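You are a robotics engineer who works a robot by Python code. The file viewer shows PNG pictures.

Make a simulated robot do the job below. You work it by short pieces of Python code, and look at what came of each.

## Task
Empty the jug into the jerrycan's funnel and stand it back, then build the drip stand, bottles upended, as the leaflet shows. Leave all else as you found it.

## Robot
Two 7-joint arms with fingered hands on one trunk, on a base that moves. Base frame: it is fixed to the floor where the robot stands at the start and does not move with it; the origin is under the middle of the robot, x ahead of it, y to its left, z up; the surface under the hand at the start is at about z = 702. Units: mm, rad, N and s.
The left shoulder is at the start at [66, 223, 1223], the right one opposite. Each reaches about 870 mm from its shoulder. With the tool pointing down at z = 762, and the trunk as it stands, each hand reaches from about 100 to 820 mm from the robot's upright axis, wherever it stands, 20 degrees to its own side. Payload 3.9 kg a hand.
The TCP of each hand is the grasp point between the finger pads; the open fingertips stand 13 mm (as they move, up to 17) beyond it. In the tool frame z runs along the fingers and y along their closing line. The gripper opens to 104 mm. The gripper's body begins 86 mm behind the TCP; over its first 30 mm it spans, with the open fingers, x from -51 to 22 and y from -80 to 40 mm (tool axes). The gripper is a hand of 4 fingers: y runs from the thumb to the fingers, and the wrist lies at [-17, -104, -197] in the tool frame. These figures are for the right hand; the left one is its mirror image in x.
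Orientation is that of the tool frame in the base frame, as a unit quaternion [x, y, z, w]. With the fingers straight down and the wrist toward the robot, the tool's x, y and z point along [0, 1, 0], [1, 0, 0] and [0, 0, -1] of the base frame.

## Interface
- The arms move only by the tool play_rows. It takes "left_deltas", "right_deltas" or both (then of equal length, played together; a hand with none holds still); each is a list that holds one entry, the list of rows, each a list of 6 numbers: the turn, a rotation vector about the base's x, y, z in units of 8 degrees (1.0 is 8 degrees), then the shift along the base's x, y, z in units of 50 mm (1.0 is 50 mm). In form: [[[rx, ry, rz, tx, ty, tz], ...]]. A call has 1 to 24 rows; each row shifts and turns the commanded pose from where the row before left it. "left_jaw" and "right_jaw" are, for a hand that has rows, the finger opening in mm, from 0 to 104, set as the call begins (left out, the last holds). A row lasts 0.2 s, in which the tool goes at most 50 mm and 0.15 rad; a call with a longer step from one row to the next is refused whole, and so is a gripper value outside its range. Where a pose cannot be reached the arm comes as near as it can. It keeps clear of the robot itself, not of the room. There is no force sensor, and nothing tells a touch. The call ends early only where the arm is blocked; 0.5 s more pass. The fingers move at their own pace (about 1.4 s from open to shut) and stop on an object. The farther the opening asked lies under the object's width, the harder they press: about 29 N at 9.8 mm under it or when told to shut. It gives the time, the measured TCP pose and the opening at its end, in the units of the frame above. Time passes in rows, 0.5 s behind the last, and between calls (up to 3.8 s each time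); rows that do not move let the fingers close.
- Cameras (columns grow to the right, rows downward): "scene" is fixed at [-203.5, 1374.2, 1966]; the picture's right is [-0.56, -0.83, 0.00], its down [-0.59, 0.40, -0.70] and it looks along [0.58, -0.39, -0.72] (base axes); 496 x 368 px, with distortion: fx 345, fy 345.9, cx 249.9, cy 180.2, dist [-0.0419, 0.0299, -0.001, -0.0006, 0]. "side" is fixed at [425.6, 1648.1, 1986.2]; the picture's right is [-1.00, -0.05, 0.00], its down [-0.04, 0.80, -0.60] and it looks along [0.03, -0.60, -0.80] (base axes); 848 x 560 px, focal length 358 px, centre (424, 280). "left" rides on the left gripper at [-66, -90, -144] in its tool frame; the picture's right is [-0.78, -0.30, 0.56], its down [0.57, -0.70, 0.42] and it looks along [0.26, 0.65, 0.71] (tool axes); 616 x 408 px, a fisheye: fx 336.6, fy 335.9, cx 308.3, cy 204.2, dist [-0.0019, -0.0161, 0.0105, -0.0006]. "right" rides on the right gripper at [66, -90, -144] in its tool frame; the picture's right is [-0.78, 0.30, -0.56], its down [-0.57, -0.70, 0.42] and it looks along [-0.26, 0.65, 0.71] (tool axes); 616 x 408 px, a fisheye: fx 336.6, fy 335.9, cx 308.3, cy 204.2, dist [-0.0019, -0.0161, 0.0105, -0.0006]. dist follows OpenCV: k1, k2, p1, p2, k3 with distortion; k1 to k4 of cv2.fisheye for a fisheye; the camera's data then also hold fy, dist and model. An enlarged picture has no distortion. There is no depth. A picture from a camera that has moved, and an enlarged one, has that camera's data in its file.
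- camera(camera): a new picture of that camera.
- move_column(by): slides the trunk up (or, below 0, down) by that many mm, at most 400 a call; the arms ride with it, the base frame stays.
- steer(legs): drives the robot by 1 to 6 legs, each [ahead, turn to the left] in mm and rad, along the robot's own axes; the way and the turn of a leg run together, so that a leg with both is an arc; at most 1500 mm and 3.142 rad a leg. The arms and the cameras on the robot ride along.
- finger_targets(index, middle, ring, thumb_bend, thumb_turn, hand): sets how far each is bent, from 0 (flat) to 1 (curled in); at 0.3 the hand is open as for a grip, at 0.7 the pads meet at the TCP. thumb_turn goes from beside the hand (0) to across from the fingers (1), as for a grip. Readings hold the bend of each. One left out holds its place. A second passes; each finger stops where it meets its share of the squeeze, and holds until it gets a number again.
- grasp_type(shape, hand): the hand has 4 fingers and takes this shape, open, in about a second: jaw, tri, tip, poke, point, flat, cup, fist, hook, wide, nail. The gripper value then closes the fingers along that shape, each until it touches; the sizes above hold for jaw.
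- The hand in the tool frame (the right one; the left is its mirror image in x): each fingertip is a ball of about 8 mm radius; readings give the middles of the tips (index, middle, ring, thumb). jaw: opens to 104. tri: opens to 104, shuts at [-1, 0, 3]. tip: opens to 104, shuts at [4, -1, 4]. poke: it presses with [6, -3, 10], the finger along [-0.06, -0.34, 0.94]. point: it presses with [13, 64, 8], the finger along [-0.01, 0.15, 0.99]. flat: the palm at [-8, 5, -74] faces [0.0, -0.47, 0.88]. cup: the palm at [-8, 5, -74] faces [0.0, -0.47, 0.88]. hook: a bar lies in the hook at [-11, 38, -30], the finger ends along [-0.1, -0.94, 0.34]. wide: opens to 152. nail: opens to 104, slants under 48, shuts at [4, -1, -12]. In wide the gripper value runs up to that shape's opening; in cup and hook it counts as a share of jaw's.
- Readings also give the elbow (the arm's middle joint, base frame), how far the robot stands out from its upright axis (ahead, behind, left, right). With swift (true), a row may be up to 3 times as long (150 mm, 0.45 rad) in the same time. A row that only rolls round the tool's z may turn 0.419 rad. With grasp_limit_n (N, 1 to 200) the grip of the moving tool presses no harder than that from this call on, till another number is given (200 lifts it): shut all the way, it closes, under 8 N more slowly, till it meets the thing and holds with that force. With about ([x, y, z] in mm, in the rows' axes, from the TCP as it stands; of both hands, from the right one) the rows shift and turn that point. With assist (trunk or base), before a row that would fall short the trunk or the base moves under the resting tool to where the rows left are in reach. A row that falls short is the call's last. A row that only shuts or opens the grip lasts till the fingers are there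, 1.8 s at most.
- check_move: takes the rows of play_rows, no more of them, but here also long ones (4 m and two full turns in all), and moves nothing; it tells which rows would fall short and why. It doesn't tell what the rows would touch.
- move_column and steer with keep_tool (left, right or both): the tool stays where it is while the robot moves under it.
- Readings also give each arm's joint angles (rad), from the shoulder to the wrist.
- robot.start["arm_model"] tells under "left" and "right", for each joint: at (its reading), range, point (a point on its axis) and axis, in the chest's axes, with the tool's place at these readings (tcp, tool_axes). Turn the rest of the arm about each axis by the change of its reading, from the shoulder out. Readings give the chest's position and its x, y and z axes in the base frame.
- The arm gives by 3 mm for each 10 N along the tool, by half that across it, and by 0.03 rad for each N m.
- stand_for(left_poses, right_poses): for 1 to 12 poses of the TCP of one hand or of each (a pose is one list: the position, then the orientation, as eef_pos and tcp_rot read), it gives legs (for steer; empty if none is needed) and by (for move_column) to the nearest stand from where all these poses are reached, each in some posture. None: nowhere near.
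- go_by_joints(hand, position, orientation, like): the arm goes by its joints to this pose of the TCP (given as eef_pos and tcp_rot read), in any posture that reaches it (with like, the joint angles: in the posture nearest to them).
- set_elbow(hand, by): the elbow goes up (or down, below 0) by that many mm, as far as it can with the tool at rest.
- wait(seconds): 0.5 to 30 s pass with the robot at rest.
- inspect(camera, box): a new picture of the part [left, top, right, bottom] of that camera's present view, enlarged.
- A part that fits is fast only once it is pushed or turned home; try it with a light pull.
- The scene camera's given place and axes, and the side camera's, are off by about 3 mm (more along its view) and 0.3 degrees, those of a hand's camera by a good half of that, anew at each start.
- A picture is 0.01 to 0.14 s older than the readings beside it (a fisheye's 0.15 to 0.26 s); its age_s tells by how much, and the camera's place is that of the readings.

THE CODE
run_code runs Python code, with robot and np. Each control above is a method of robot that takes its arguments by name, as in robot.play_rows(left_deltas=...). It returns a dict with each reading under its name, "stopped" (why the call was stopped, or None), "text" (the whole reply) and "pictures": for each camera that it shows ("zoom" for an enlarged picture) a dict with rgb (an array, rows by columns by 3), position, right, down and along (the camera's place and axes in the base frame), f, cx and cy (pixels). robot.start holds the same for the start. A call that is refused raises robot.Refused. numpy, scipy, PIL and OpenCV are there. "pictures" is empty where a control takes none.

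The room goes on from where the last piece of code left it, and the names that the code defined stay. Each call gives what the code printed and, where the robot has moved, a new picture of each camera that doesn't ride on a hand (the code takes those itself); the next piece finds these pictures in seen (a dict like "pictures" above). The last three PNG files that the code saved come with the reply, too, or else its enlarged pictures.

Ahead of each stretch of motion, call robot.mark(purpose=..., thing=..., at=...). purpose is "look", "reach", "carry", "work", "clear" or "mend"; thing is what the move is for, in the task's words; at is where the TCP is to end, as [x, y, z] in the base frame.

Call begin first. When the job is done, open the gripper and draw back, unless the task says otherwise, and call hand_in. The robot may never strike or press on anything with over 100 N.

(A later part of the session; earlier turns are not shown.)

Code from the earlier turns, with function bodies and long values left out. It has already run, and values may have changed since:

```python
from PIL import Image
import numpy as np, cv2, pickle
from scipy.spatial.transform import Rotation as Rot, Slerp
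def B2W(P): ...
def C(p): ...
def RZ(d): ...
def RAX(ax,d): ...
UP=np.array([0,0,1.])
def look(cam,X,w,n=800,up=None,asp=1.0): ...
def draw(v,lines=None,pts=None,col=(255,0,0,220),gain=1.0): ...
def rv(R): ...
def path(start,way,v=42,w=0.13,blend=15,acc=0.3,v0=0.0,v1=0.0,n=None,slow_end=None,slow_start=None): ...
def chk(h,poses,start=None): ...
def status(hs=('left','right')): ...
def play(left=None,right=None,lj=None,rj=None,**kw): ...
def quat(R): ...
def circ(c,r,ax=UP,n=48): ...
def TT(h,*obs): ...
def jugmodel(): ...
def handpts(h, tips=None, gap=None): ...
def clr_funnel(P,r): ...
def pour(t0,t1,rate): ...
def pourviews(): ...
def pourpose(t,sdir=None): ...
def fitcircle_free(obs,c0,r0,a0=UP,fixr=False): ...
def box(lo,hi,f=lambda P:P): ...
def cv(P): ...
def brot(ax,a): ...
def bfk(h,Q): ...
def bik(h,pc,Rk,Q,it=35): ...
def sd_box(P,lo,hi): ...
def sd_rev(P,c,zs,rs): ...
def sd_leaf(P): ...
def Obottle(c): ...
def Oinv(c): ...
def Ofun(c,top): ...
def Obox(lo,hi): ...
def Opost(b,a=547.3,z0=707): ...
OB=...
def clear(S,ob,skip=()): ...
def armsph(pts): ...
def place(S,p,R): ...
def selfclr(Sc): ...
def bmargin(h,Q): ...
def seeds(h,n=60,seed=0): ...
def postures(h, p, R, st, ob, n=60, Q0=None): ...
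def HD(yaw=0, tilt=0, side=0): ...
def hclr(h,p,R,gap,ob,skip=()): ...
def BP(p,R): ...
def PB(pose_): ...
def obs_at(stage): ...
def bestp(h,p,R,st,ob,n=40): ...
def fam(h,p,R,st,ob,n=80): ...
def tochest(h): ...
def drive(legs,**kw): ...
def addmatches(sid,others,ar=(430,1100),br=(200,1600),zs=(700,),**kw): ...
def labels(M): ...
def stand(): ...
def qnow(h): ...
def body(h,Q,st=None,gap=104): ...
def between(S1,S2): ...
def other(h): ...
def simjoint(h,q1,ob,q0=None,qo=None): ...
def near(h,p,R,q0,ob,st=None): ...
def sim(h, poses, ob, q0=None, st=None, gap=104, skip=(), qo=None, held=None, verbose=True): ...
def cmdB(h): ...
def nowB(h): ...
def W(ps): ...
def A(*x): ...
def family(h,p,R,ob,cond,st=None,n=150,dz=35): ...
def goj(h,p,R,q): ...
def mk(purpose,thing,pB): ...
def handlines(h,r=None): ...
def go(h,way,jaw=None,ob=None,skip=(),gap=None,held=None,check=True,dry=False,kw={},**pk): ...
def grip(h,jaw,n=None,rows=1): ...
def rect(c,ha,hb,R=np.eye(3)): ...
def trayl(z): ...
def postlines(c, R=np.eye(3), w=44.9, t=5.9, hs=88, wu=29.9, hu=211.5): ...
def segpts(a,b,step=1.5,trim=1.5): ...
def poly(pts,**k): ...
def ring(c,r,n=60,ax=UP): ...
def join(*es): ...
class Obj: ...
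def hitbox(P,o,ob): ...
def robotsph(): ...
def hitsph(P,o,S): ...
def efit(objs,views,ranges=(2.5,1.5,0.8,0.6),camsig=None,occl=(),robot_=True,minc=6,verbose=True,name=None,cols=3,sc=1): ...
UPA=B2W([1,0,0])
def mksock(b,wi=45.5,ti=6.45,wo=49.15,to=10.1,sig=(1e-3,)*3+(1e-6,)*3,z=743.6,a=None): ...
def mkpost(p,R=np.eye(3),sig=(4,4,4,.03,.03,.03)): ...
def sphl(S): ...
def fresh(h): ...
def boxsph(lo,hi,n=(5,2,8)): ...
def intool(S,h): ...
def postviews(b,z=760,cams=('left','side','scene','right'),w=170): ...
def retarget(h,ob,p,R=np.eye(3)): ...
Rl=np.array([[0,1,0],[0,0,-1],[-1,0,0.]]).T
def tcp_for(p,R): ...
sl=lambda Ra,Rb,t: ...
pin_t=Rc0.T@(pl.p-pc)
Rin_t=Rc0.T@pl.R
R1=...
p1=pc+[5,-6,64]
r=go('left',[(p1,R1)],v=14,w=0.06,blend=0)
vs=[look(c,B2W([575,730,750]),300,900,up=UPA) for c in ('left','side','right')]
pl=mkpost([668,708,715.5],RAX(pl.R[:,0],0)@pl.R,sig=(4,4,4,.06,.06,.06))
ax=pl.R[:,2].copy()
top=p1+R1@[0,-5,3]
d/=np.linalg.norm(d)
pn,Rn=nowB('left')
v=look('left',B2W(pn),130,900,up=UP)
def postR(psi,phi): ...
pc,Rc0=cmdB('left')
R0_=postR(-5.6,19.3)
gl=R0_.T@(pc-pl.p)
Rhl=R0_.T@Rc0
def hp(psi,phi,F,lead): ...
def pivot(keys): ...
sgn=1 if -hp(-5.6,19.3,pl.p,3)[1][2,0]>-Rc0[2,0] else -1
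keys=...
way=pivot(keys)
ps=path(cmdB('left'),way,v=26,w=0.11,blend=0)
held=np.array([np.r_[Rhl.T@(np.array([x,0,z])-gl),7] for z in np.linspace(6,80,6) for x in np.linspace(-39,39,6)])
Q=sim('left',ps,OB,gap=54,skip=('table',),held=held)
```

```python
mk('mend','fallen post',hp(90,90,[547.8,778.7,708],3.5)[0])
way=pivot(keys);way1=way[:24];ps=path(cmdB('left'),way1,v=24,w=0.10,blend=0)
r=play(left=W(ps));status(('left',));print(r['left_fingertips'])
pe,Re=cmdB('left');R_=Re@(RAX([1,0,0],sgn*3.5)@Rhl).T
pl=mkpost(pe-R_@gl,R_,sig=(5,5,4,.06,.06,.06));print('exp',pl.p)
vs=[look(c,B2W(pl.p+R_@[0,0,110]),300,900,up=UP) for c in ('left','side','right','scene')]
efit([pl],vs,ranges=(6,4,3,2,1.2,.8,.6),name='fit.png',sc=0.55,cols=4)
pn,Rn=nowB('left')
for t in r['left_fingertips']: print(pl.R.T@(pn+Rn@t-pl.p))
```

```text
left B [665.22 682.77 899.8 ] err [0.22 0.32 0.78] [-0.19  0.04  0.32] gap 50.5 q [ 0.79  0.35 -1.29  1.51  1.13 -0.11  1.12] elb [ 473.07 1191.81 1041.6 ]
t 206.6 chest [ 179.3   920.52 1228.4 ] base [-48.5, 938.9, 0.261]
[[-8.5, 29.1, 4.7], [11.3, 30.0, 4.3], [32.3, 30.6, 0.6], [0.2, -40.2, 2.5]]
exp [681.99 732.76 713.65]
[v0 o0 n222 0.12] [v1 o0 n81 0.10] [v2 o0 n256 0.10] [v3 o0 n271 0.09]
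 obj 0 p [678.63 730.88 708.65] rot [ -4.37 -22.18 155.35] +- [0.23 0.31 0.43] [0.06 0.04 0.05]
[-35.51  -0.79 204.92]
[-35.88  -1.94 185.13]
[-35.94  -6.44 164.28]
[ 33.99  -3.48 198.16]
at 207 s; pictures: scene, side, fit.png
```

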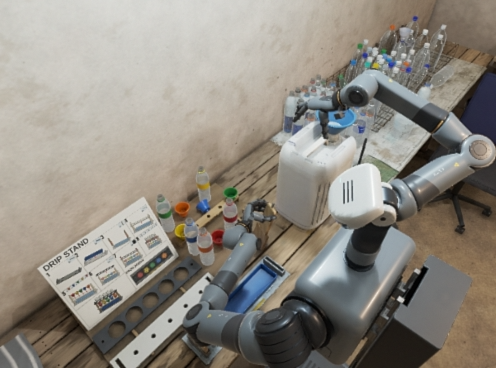

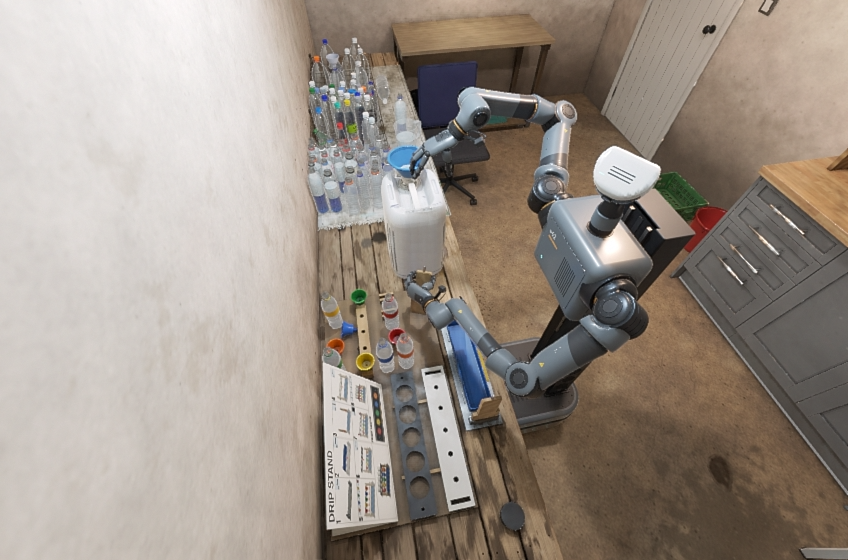

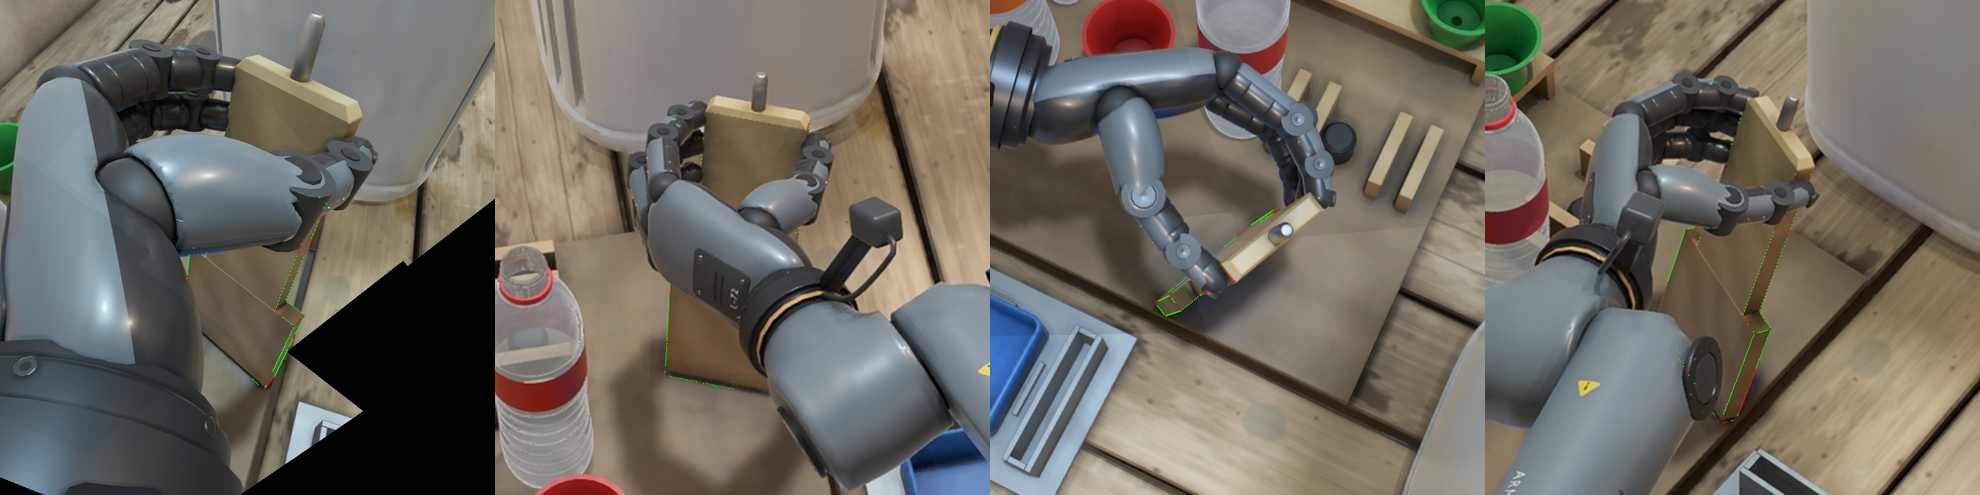

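```python
pc,Rc0=cmdB('left');R0_=pl.R.copy()
phi=np.degrees(np.arcsin(R0_[2,2]));psi=np.degrees(np.arctan2(R0_[1,0],R0_[0,0]))-90;print(psi,phi,np.degrees(rv(R0_@postR(psi,phi).T)))
gl=R0_.T@(pc-pl.p);Rhl=R0_.T@Rc0;print(gl)
F=pl.p+[2,0,-1.0];e=hp(88,89,F,0)
ps=path(cmdB('left'),[hp((psi+88)/2,(phi+89)/2,F+[-1,0,.5],0),e,(e[0]-[0,0,11],e[1])],v=18,w=0.10,blend=4,slow_end=(11,4))
sim('left',ps,OB,gap=54)
r=play(left=W(ps),grasp_limit_n=200);status(('left',));print(r['left_fingertips'],r['left_bend'])
pl=mkpost(F,postR(88,89),sig=(5,5,2,.06,.06,.06))
vs=[look(c,B2W(pl.p+[0,0,110]),300,900,up=UP) for c in ('left','side','right','scene')]
efit([pl],vs,ranges=(6,4,3,2,1.2,.8,.6),name='fit.png',sc=0.55,cols=4)
pn,Rn=nowB('left')
for t in r['left_fingertips']: print(pl.R.T@(pn+Rn@t-pl.p))
```

```text
66.77069019813166 73.7753205913797 [0.05 0.12 0.  ]
[ -6.13  -5.3  196.74]
left n=11 err 0.0 margin 0.58(q2@8) arm 43 post1@1 hand 18 b_red@10 other 327 self 102 qend [ 0.26  0.19 -0.92  1.55  0.75 -0.04  1.12]
left B [686.92 734.46 902.3 ] err [0.09 1.93 8.85] [-0.93 -0.5   0.51] gap 46.6 q [ 0.25  0.19 -0.91  1.57  0.76 -0.04  1.1 ] elb [ 339.54 1169.85  954.4 ]
t 209.2 chest [ 177.29  920.71 1229.  ] base [-48.5, 938.9, 0.261]
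[[-8.5, 29.1, 4.7], [11.3, 30.0, 4.3], [32.5, 30.0, -0.1], [-2.3, -41.3, 2.9]] [0.54, 0.53, 0.53, 0.53, 0.98]
[v0 o0 n258 0.10] [v1 o0 n41 0.18] [v2 o0 n353 0.10] [v3 o0 n251 0.14]
 obj 0 p [677.91 725.99 711.9 ] rot [  0.64   1.52 178.41] +- [0.23 0.31 0.46] [0.04 0.03 0.06]
[-36.6   -0.08 198.49]
[-37.32  -1.66 178.74]
[-37.15  -7.33 157.85]
[ 33.84  -2.66 193.1 ]
at 209 s; pictures: scene, side, fit.png
```

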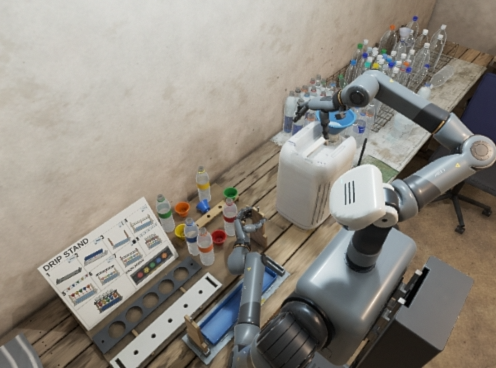

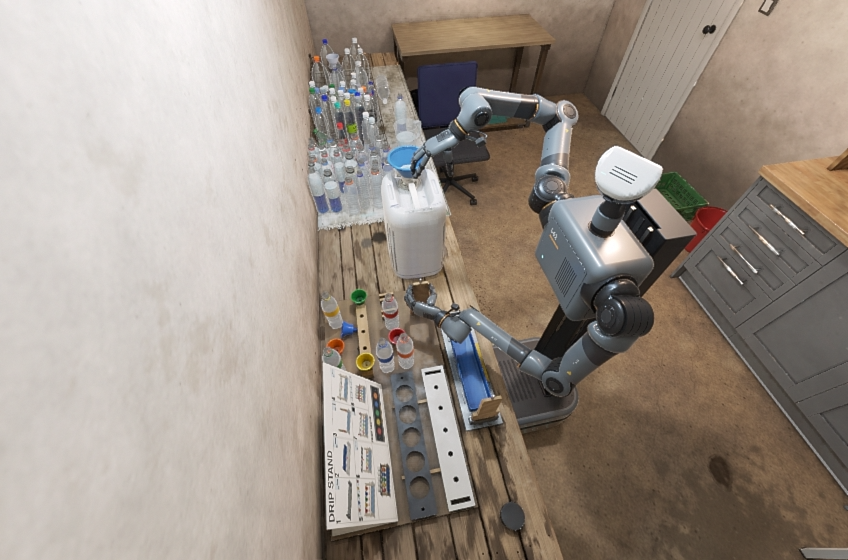

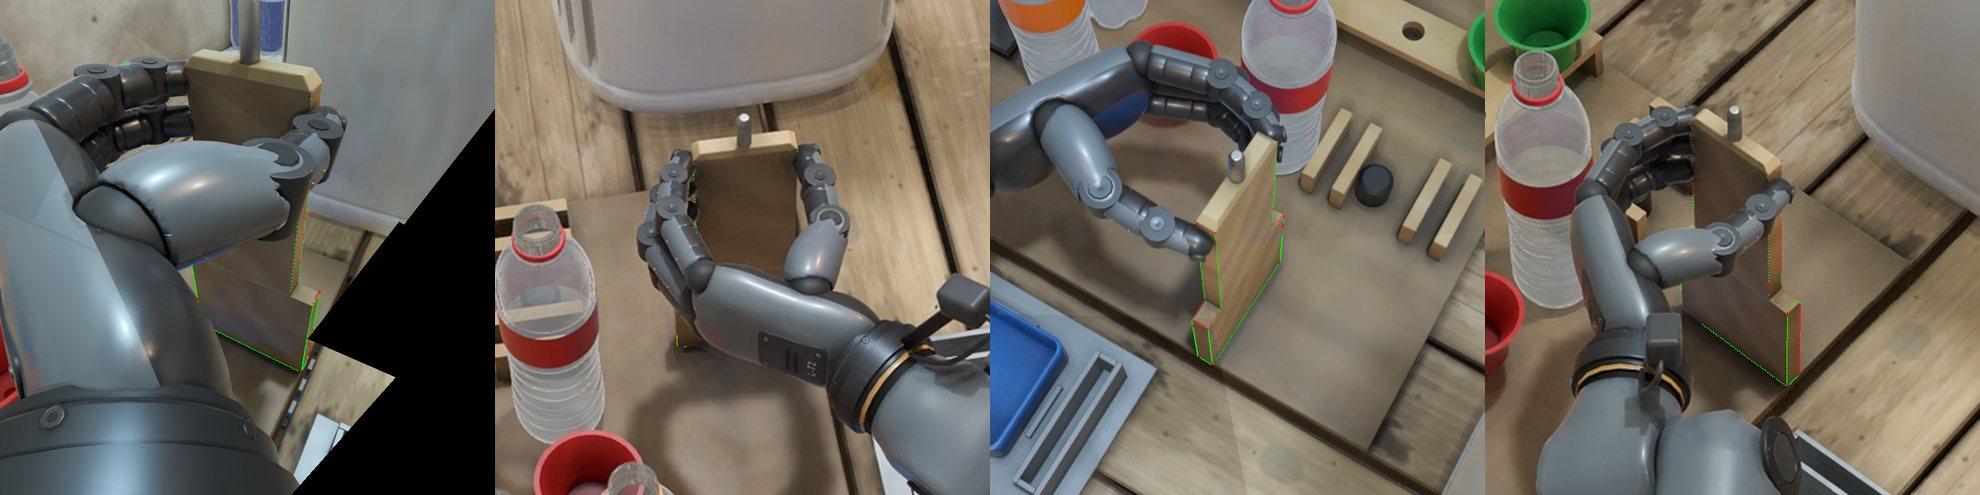

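```python
def mkpost(p,R=np.eye(3),sig=(4,4,4,.03,.03,.03),w=44.95,t=5.97,hs=86,wu=29.95,hu=209.3,ch=4.0):
    es=[poly(A([w,s_*t,hs],[w,s_*t,ch],[-w,s_*t,ch],[-w,s_*t,hs])) for s_ in(1,-1)]
    for s_ in(1,-1):
        for u in(1,-1): es+=[segpts([u*wu,s_*t,hs],[u*wu,s_*t,hu],3),segpts([u*wu,s_*t,hs],[u*w,s_*t,hs])]
        es+=[segpts([s_*w,t,ch],[s_*w,-t,ch],1),segpts([s_*w,t,hs],[s_*w,-t,hs],1),segpts([-wu,s_*t,hu],[wu,s_*t,hu],2),segpts([s_*wu,t,hu],[s_*wu,-t,hu],1)]
    return Obj(join(*es),[([-w,-t,ch],[w,t,hs]),([-wu,-t,ch],[wu,t,hu])],p,R,sig)
pl=mkpost([677.9,726,708.5],pl.R,sig=(3,3,3,.03,.03,.03))
efit([pl],vs,ranges=(3,2,1.2,.8,.6))
pn,Rn=nowB('left')
for t in r['left_fingertips']: print(pl.R.T@(pn+Rn@t-pl.p))
gl=pl.R.T@(pn-pl.p);Rhl=pl.R.T@Rn
Rf=RZ(180.05)@Rhl;pf=np.array([547.8,778.7,752.])+RZ(180.05)@gl
pc,Rc0=cmdB('left')
mk('carry','second post',pf-[0,0,44])
held=np.array([np.r_[Rhl.T@(np.array([x,0,z])-gl),7] for z in np.linspace(6,80,6) for x in np.linspace(-39,39,6)])
r=go('left',[(pc+[0,0,45],Rc0),(np.array([640,745,pf[2]+16]),Rf),(pf+[6,-2,16],Rf),(pf,Rf)],ob=OB,gap=54,held=held,blend=18,v=26,slow_start=(14,7),slow_end=(10,8))
status(('left',));print(r['left_fingertips'])
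po_=mkpost([547.8,778.7,752],RZ(180.05),sig=(6,6,4,.05,.05,.05))
vs=postviews(778.7,z=785,w=220)
so_=mksock(778.7,sig=(1,1,.2,.001,.001,.005),a=547.8)
efit([po_,so_],vs,ranges=(6,4,3,2,1.2,.8,.6),name='fit.png',sc=0.6,cols=4);print(np.degrees(rv(po_.R@RZ(180))))
```

```text
[v0 o0 n331 0.12] [v1 o0 n91 0.11] [v2 o0 n419 0.08] [v3 o0 n314 0.14]
 obj 0 p [677.46 726.91 710.23] rot [  0.77   1.45 178.35] +- [0.22 0.26 0.29] [0.02 0.02 0.06]
[-36.77   0.66 200.21]
[-37.51  -0.91 180.46]
[-37.36  -6.56 159.56]
[ 33.67  -1.85 194.71]
left n=13 err 0.0 margin 0.42(q4@11) arm 81 post1@0 hand 18 b_red@0 other 290 self 67 held -2 table@0 qend [-0.27  0.28 -0.9   2.09  0.46 -0.22  1.06]
left B [554.47 784.06 942.4 ] err [-0.95  0.67 -1.84] [-0.3  -0.1   0.14] gap 45.3 q [-0.28  0.29 -0.9   2.1   0.46 -0.21  1.06] elb [ 179.32 1201.4   951.2 ]
t 212.1 chest [ 180.69  920.28 1229.5 ] base [-48.5, 938.9, 0.261]
[[-8.5, 29.1, 4.7], [11.3, 30.0, 4.3], [32.5, 27.3, -0.9], [-2.0, -39.8, 3.7]]
[v0 o0 n146 0.20] [v0 o1 n83 0.08] [v1 o0 n83 0.21] [v1 o1 n63 0.05] [v2 o0 n285 0.15] [v2 o1 n87 0.04] [v3 o0 n252 0.18] [v3 o1 n91 0.03]
 obj 0 p [548.29 770.86 756.21] rot [   0.29   -3.27 -179.92] +- [0.21 0.23 0.2 ] [0.03 0.03 0.08]
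 obj 1 p [547.69 775.3  743.61] rot [-0.02 -0.01 -0.04] +- [0.21 0.23 0.18] [0.06 0.05 0.06]
[-2.09 -0.18  0.05]
at 212 s; pictures: scene, side, fit.png
```

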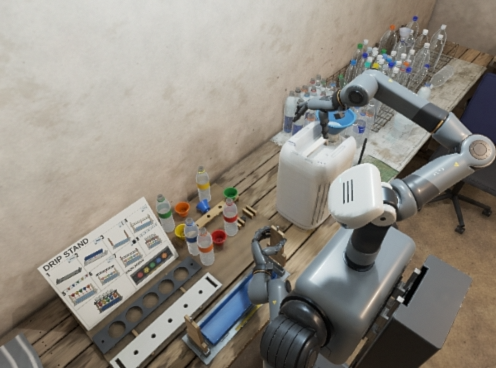

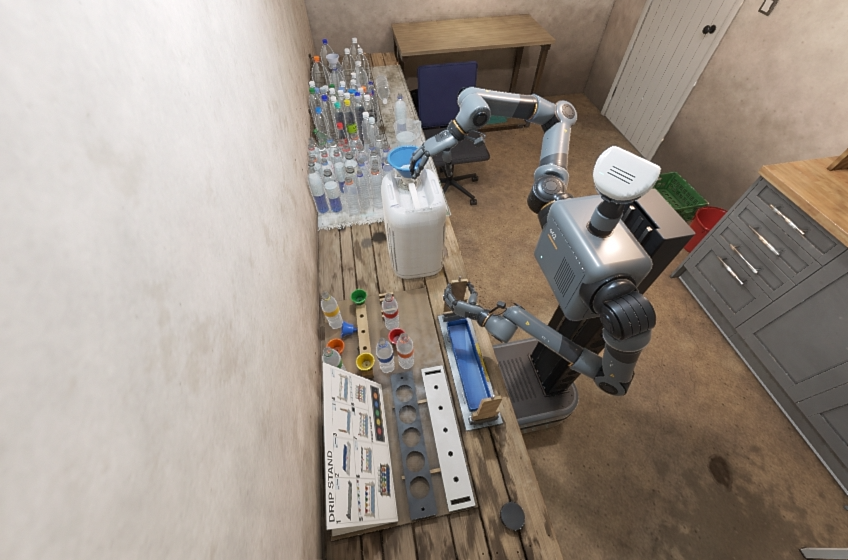

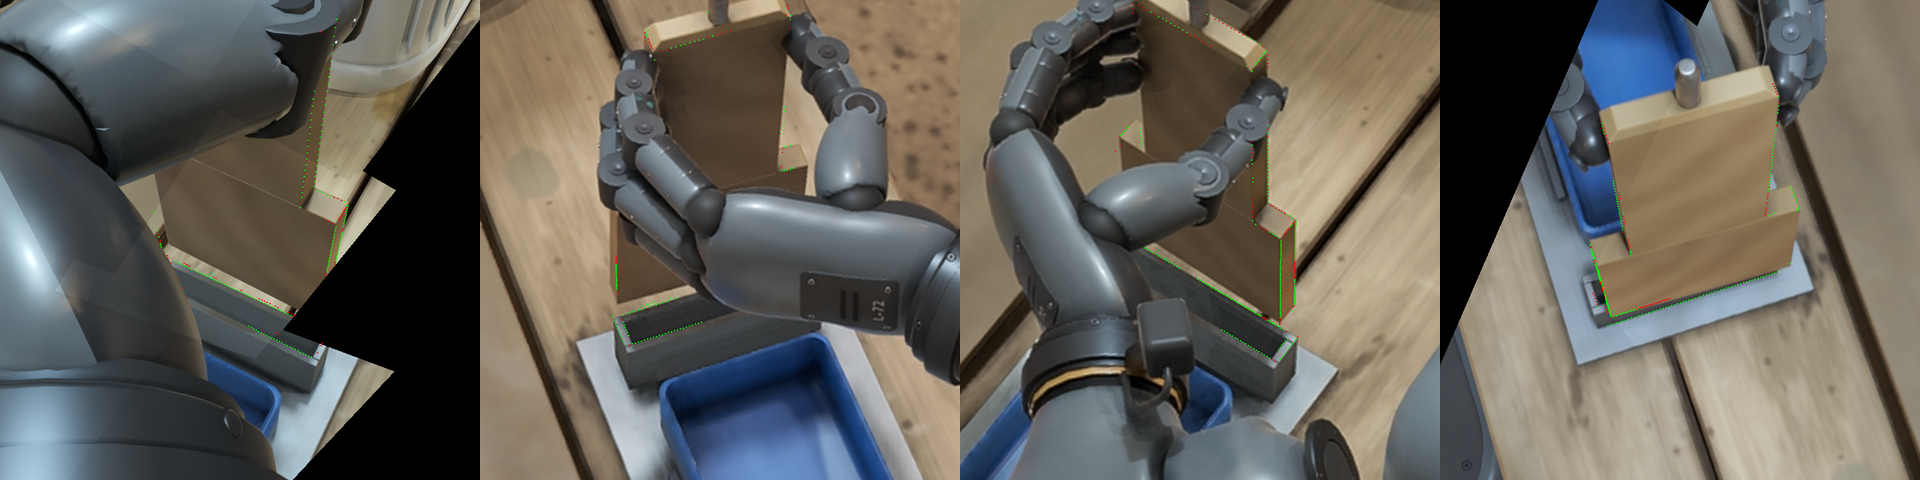

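```python
vs=postviews(778.7,z=815,w=300)
for b0 in (772,776):
    po_=mkpost([548.3,b0,752],RAX([1,0,0],-1.8)@RZ(180.05),sig=(6,6,4,.05,.05,.05))
    efit([po_],vs,ranges=(4,3,2,1.2,.8,.6),occl=[mksock(778.7,a=547.8)]);print(np.degrees(rv(po_.R@RZ(180))))
so_=mksock(778.7,sig=(.4,.4,.2,.001,.001,.002),a=547.8)
efit([po_,so_],vs,ranges=(1.2,.8,.6),name='fit.png',sc=1,cols=2);print(np.degrees(rv(po_.R@RZ(180))))
pn,Rn=nowB('left')
for t in r['left_fingertips']: print(po_.R.T@(pn+Rn@t-po_.p))
```

```text
[v0 o0 n309 0.12] [v1 o0 n160 0.14] [v2 o0 n351 0.16] [v3 o0 n427 0.08]
 obj 0 p [549.99 766.68 756.06] rot [ -0.91   4.97 177.87] +- [0.21 0.25 0.29] [0.02 0.02 0.05]
[-3.2  -0.59 -2.06]
[v0 o0 n241 0.11] [v1 o0 n105 0.41] [v2 o0 n222 0.16] [v3 o0 n156 0.17]
 obj 0 p [548.28 770.71 750.09] rot [   0.92   -4.69 -179.53] +- [0.22 0.28 0.35] [0.04 0.04 0.1 ]
[-3.   -0.59  0.41]
[v0 o0 n240 0.15] [v0 o1 n111 0.06] [v1 o0 n100 0.28] [v1 o1 n82 0.09] [v2 o0 n223 0.17] [v2 o1 n89 0.13] [v3 o0 n143 0.15] [v3 o1 n19 0.13]
 obj 0 p [548.66 770.8  748.91] rot [   1.12   -4.55 -179.25] +- [0.19 0.21 0.22] [0.03 0.03 0.09]
 obj 1 p [547.68 778.68 743.83] rot [-0.01  0.   -0.02] +- [0.19 0.21 0.18] [0.06 0.06 0.07]
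[-2.91 -0.72  0.69]
[-37.51   2.59 201.21]
[-38.06   0.13 181.55]
[-35.06  -7.3  161.07]
[ 31.47   0.02 196.19]
at 212 s; pictures: fit.png
```

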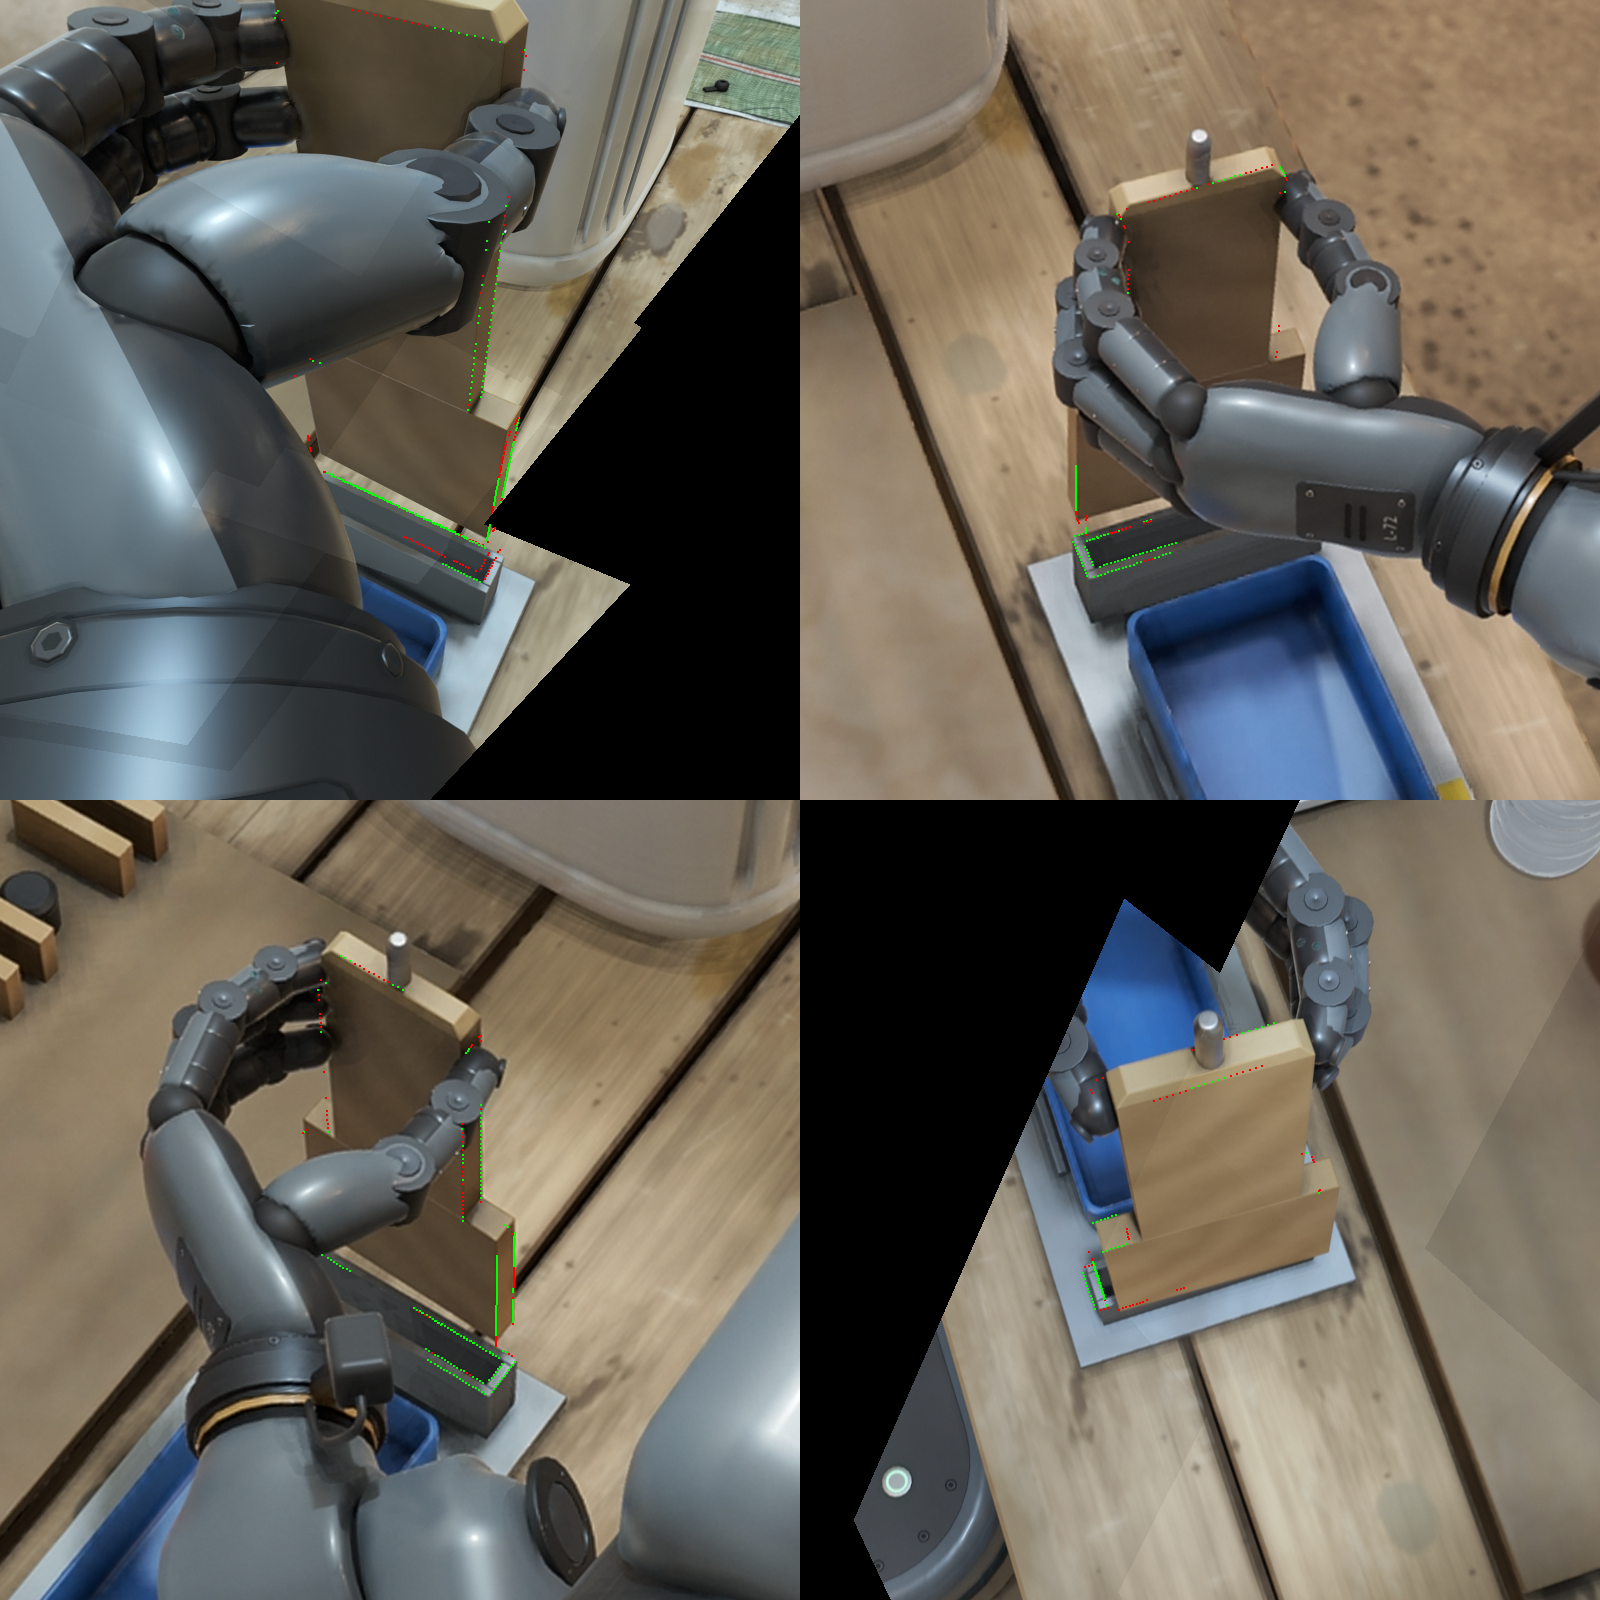

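```python
po_=mkpost([550,766.7,756],Rot.from_rotvec(np.radians([-3.2,-.59,-2.06])).as_matrix()@RZ(180),sig=(3,3,3,.03,.03,.03))
so_=mksock(778.7,sig=(.4,.4,.2,.001,.001,.002),a=547.8)
efit([po_,so_],vs,ranges=(1.5,1.2,.8,.6),name='fit.png',sc=1,cols=2);print(np.degrees(rv(po_.R@RZ(180))))
for t in r['left_fingertips']: print(po_.R.T@(pn+Rn@t-po_.p))
```

```text
[v0 o0 n208 0.11] [v0 o1 n113 0.07] [v1 o0 n160 0.16] [v1 o1 n100 0.07] [v2 o0 n350 0.17] [v2 o1 n151 0.08] [v3 o0 n199 0.17] [v3 o1 n30 0.10]
 obj 0 p [550.01 766.22 755.09] rot [ -1.02   4.96 178.13] +- [0.19 0.2  0.2 ] [0.02 0.03 0.06]
 obj 1 p [547.69 778.8  743.84] rot [-0.02  0.01  0.03] +- [0.18 0.2  0.18] [0.06 0.06 0.06]
[-3.19 -0.66 -1.8 ]
[-35.59  -2.83 195.39]
[-36.08  -5.42 175.74]
[-32.8  -12.82 155.29]
[ 33.43  -2.44 190.22]
at 212 s; pictures: fit.png
```

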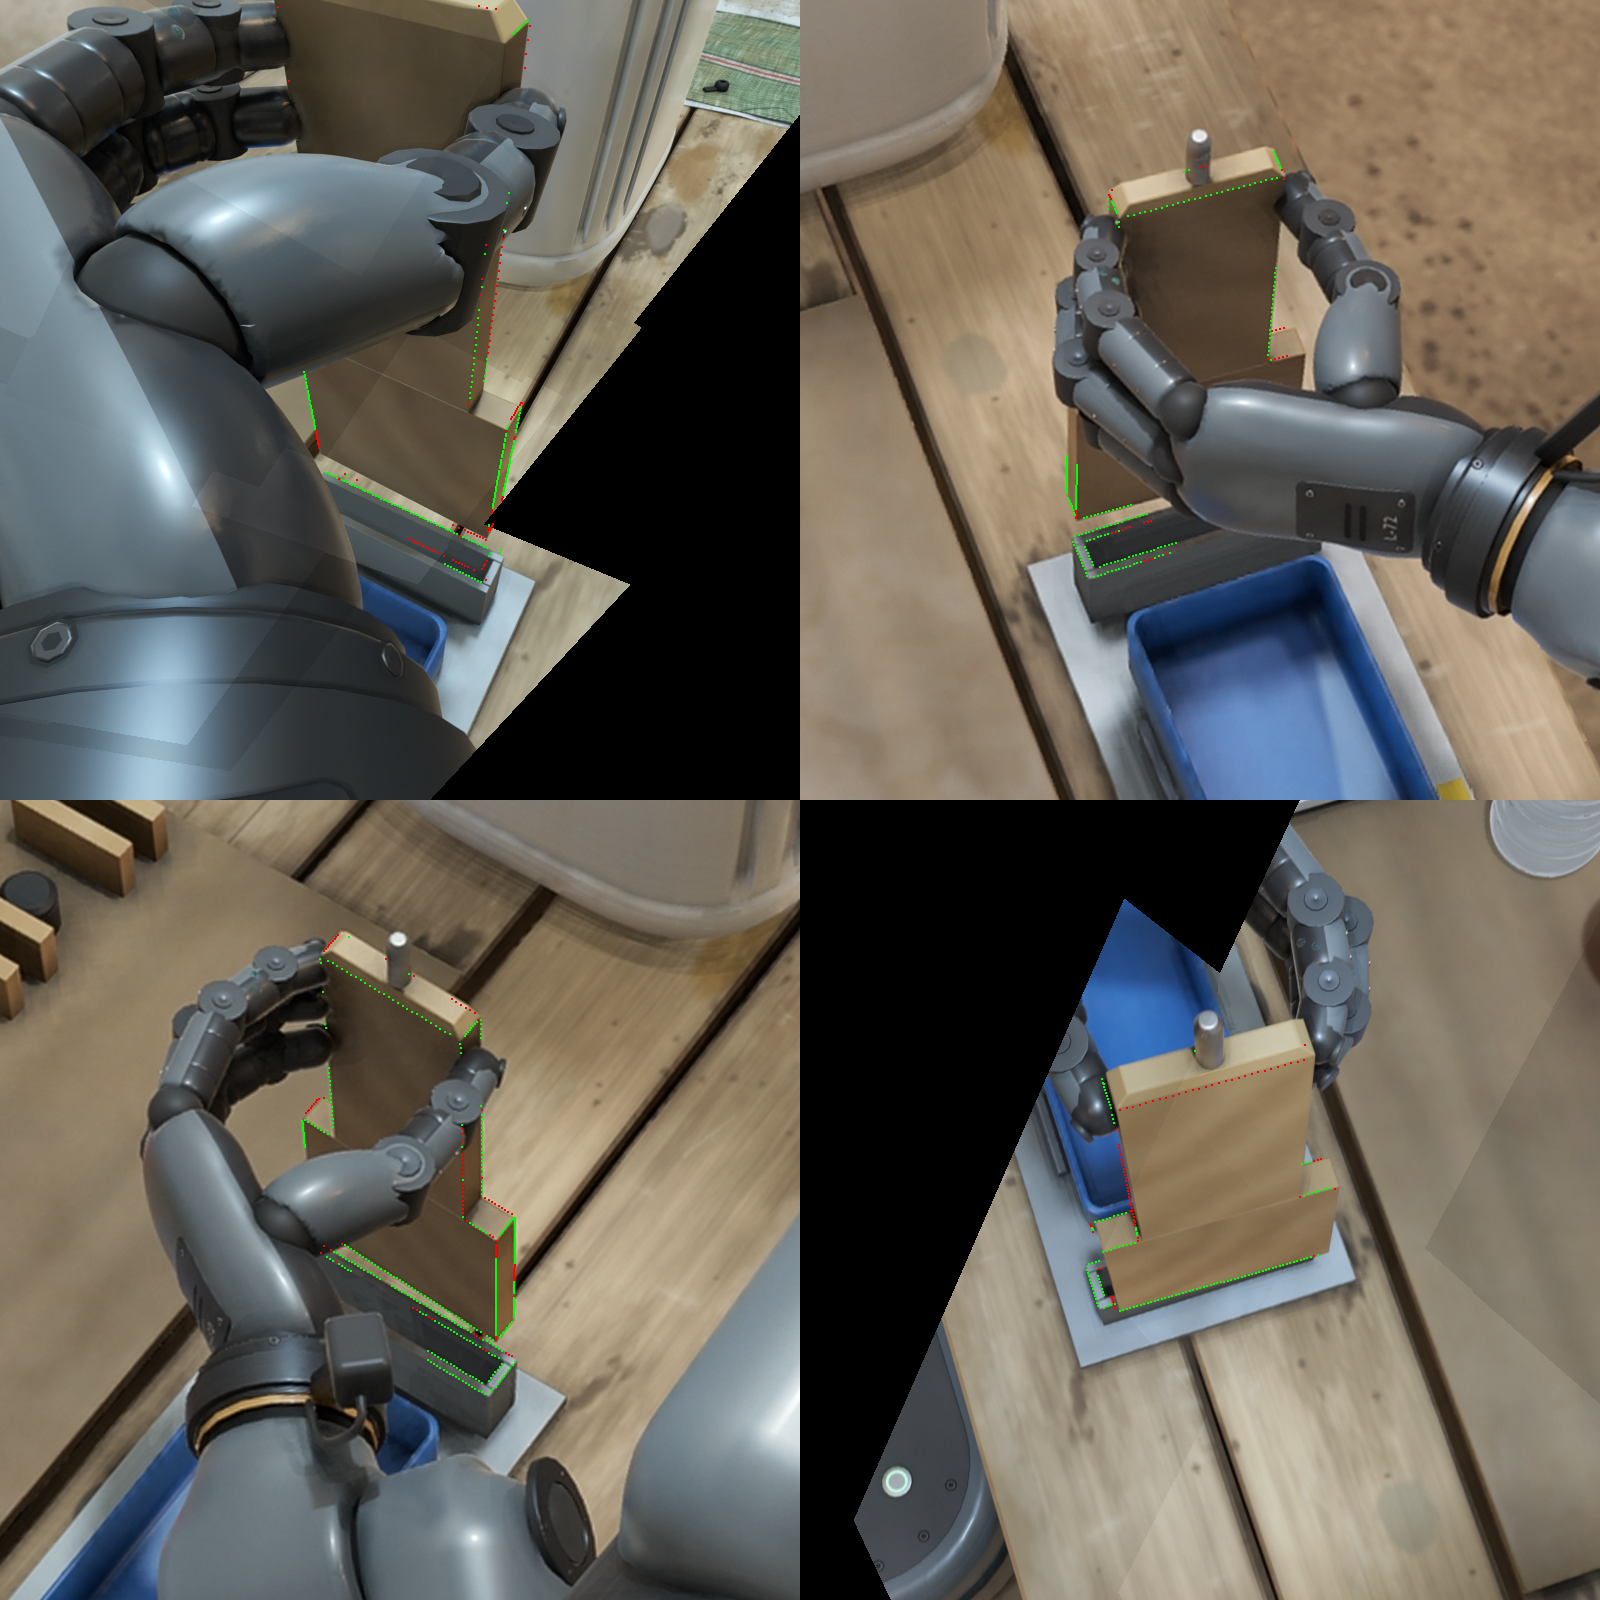

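```python
po_.p=np.array([550.0,766.45,755.5])
tg=retarget('left',po_,[547.7,778.75,746.5],RZ(180.05))
r=go('left',[(tg[0]+[0,0,4],tg[1]),tg],v=5,w=0.02,blend=2)
status(('left',));print(r['left_fingertips'])
po_=mkpost([547.7,778.75,746],RZ(180.05),sig=(3,3,3,.03,.03,.03))
vs=postviews(778.7,z=815,w=300)
so_=mksock(778.75,sig=(.4,.4,.2,.001,.001,.002),a=547.7)
efit([po_,so_],vs,ranges=(2.5,2,1.5,1.2,.8,.6),name='fit.png',sc=1,cols=2);print(np.degrees(rv(po_.R@RZ(180))))
pn,Rn=nowB('left')
for t in r['left_fingertips']: print(po_.R.T@(pn+Rn@t-po_.p))
```

```text
left B [554.85 786.02 934.  ] err [-0.05  0.66 -1.82] [-0.34  0.3  -0.05] gap 45.2 q [-0.34  0.23 -0.88  2.1   0.38 -0.27  1.04] elb [ 159.26 1183.72  952.5 ]
t 214.0 chest [ 180.78  920.26 1229.5 ] base [-48.5, 938.9, 0.261]
[[-8.9, 30.0, 3.6], [11.3, 30.0, 4.3], [31.9, 25.7, -1.0], [-2.9, -40.3, 3.5]]
[v0 o0 n336 0.13] [v0 o1 n141 0.17] [v1 o0 n169 0.16] [v1 o1 n72 0.06] [v2 o0 n292 0.14] [v2 o1 n43 0.23] [v3 o0 n397 0.07] [v3 o1 n148 0.04]
 obj 0 p [543.83 778.05 747.31] rot [  -2.3     0.08 -179.94] +- [0.18 0.2  0.17] [0.02 0.02 0.06]
 obj 1 p [547.55 778.76 743.69] rot [0.   0.01 0.02] +- [0.19 0.2  0.17] [0.06 0.05 0.06]
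[0.05 1.47 0.04]
[-36.35  -4.42 195.39]
[-36.33  -5.89 175.24]
[-31.85 -13.26 155.32]
[ 33.94  -3.24 189.36]
at 214 s; pictures: scene, side, fit.png
```

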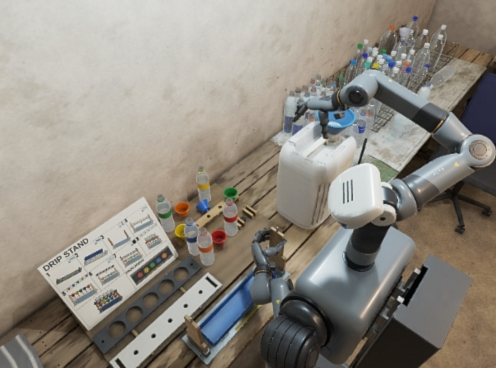

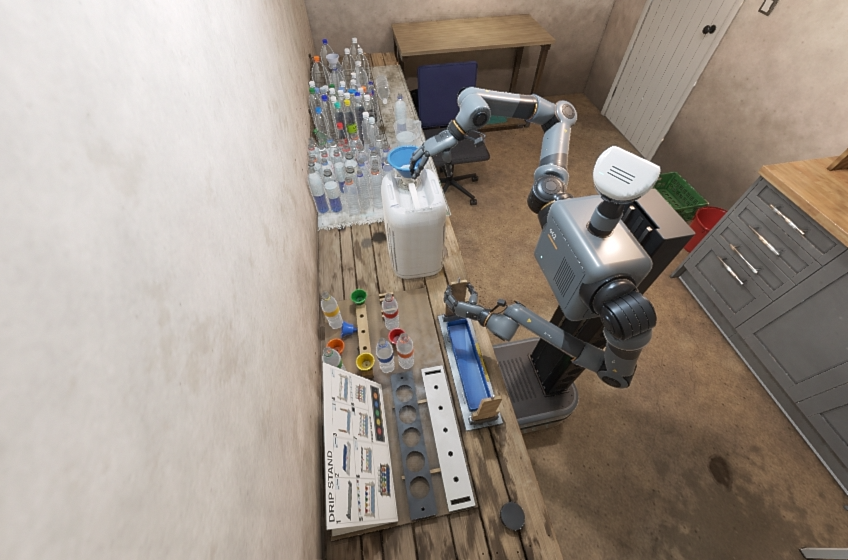

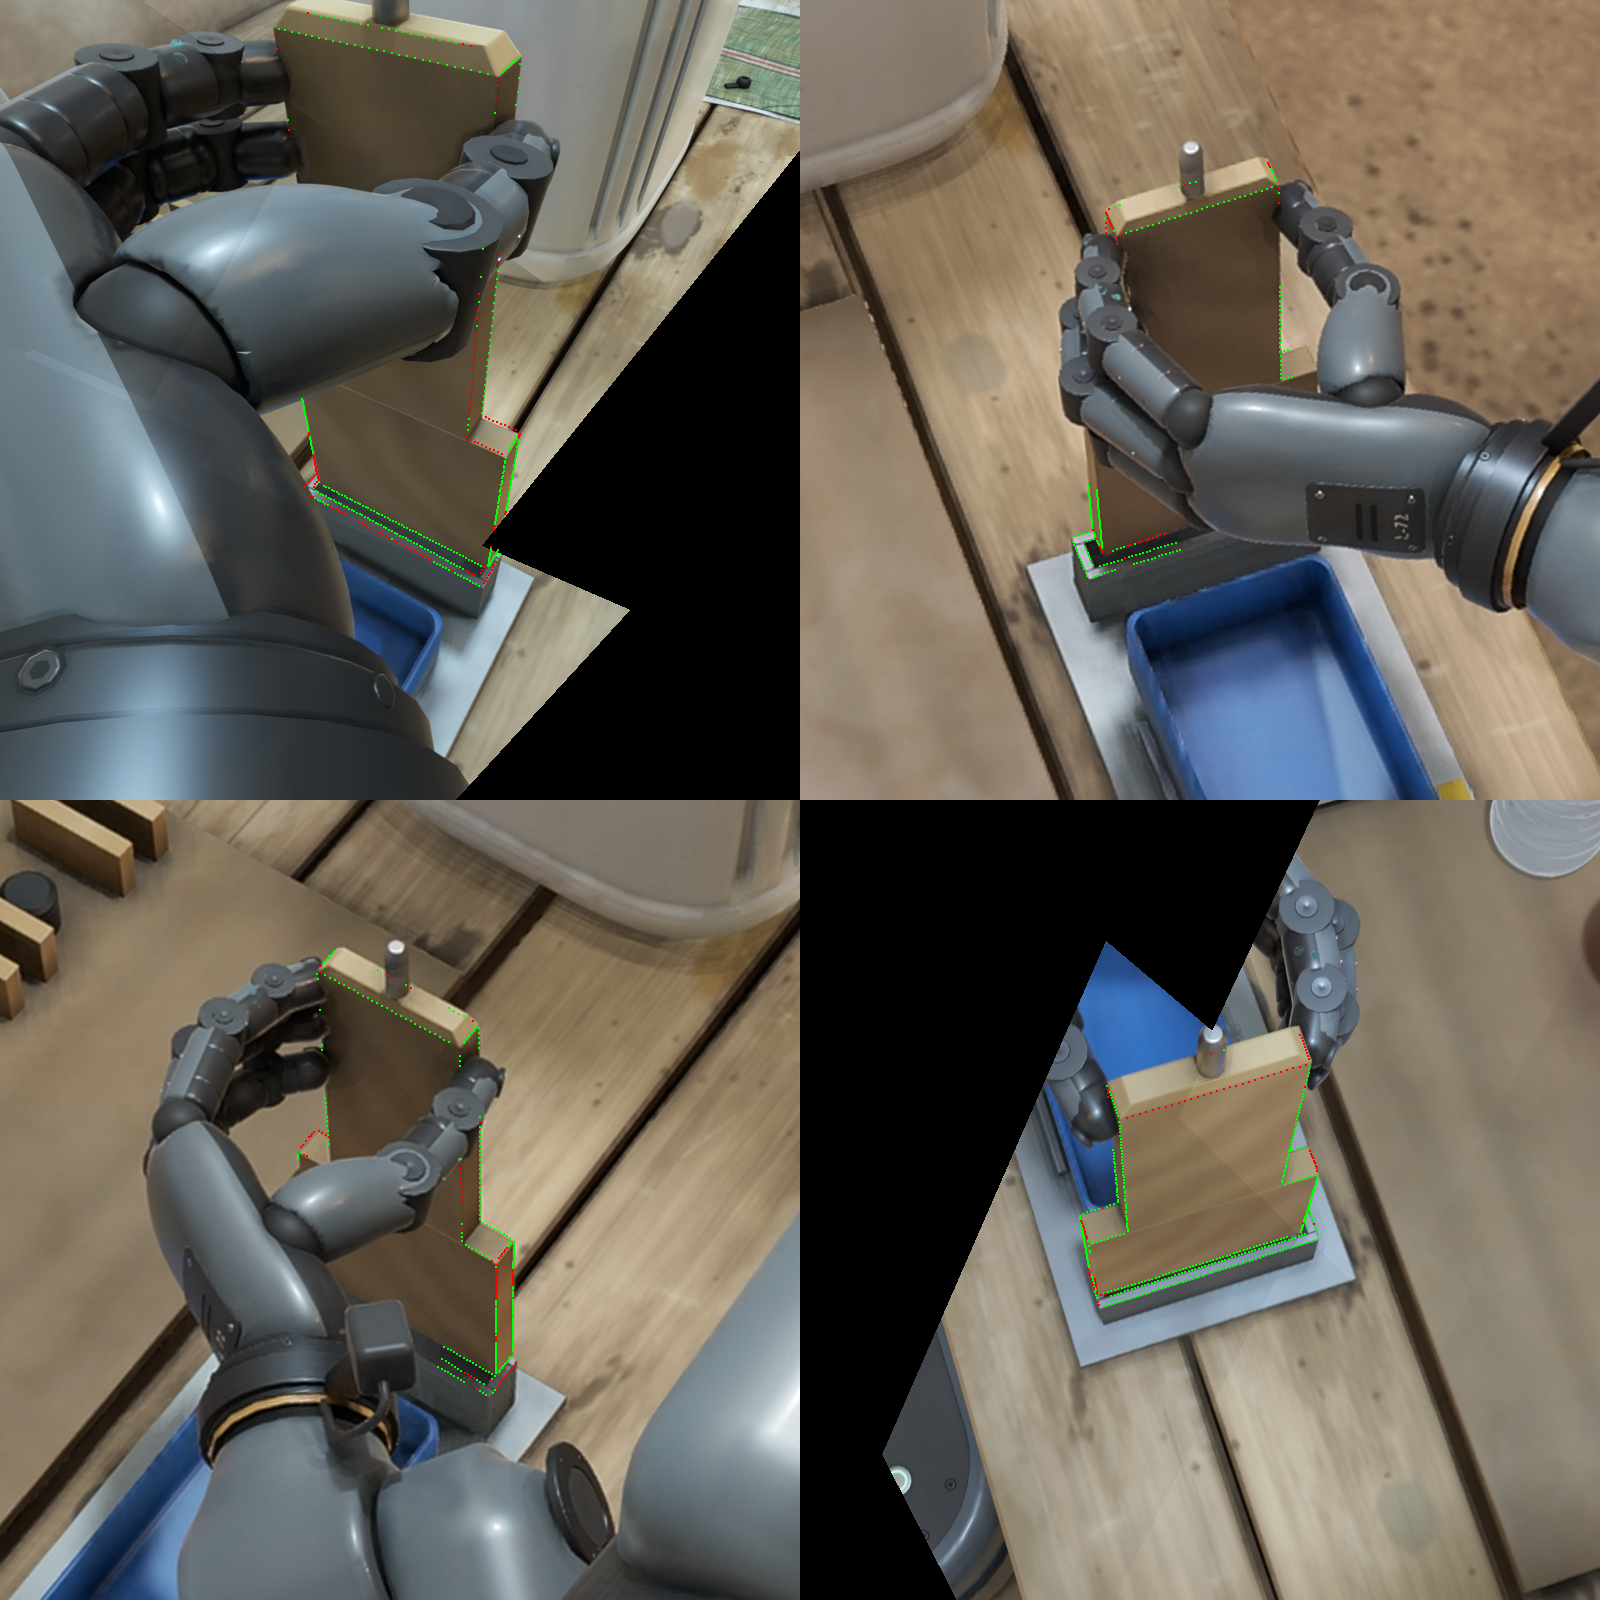

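```python
p,R=retarget('left',po_,[547.7,778.7,746.5],RZ(180.05))
mk('work','second post into its socket',p-[0,0,39])
ps=[(p,R),(p,R),(p-[0,0,2.5],R),(p-[0,0,5],R),(p-[0,0,8],R),(p-[0,0,11],R)]
r=play(left=W(ps))
status(('left',));print(r['left_fingertips'])
po_=mkpost([547.7,778.75,736],RZ(180.05),sig=(3,3,5,.03,.03,.03))
vs=postviews(778.7,z=815,w=300)
so_=mksock(778.75,sig=(.4,.4,.2,.001,.001,.002),a=547.7)
efit([po_,so_],vs,ranges=(4,3,2,1.5,1.2,.8,.6),name='fit.png',sc=1,cols=2);print(np.degrees(rv(po_.R@RZ(180))))
pn,Rn=nowB('left')
for t in r['left_fingertips']: print(po_.R.T@(pn+Rn@t-po_.p))
```

```text
left B [553.28 785.9  922.7 ] err [-0.67 -0.28 -1.53] [0.28 0.14 0.03] gap 45.1 q [-0.32  0.25 -0.89  2.07  0.4  -0.21  1.02] elb [ 166.53 1187.68  953.2 ]
t 215.5 chest [ 180.57  920.21 1229.5 ] base [-48.5, 938.9, 0.261]
[[-8.9, 30.0, 3.6], [11.3, 30.0, 4.3], [31.9, 25.7, -1.0], [-2.9, -40.3, 3.5]]
[v0 o0 n312 0.11] [v0 o1 n132 0.22] [v1 o0 n158 0.11] [v1 o1 n47 0.09] [v2 o0 n224 0.20] [v2 o1 n39 0.06] [v3 o0 n448 0.09] [v3 o1 n151 0.03]
 obj 0 p [548.13 778.32 737.9 ] rot [ -0.03   0.08 180.  ] +- [0.19 0.2  0.17] [0.02 0.03 0.06]
 obj 1 p [547.75 778.51 743.38] rot [ 0.   -0.    0.04] +- [0.18 0.2  0.17] [0.06 0.05 0.06]
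[-0.05 -0.02 -0.  ]
[-35.3   -3.68 193.32]
[-35.33  -5.39 173.18]
[-30.88 -12.98 153.35]
[ 34.97  -2.41 187.11]
at 216 s; pictures: scene, side, fit.png
```

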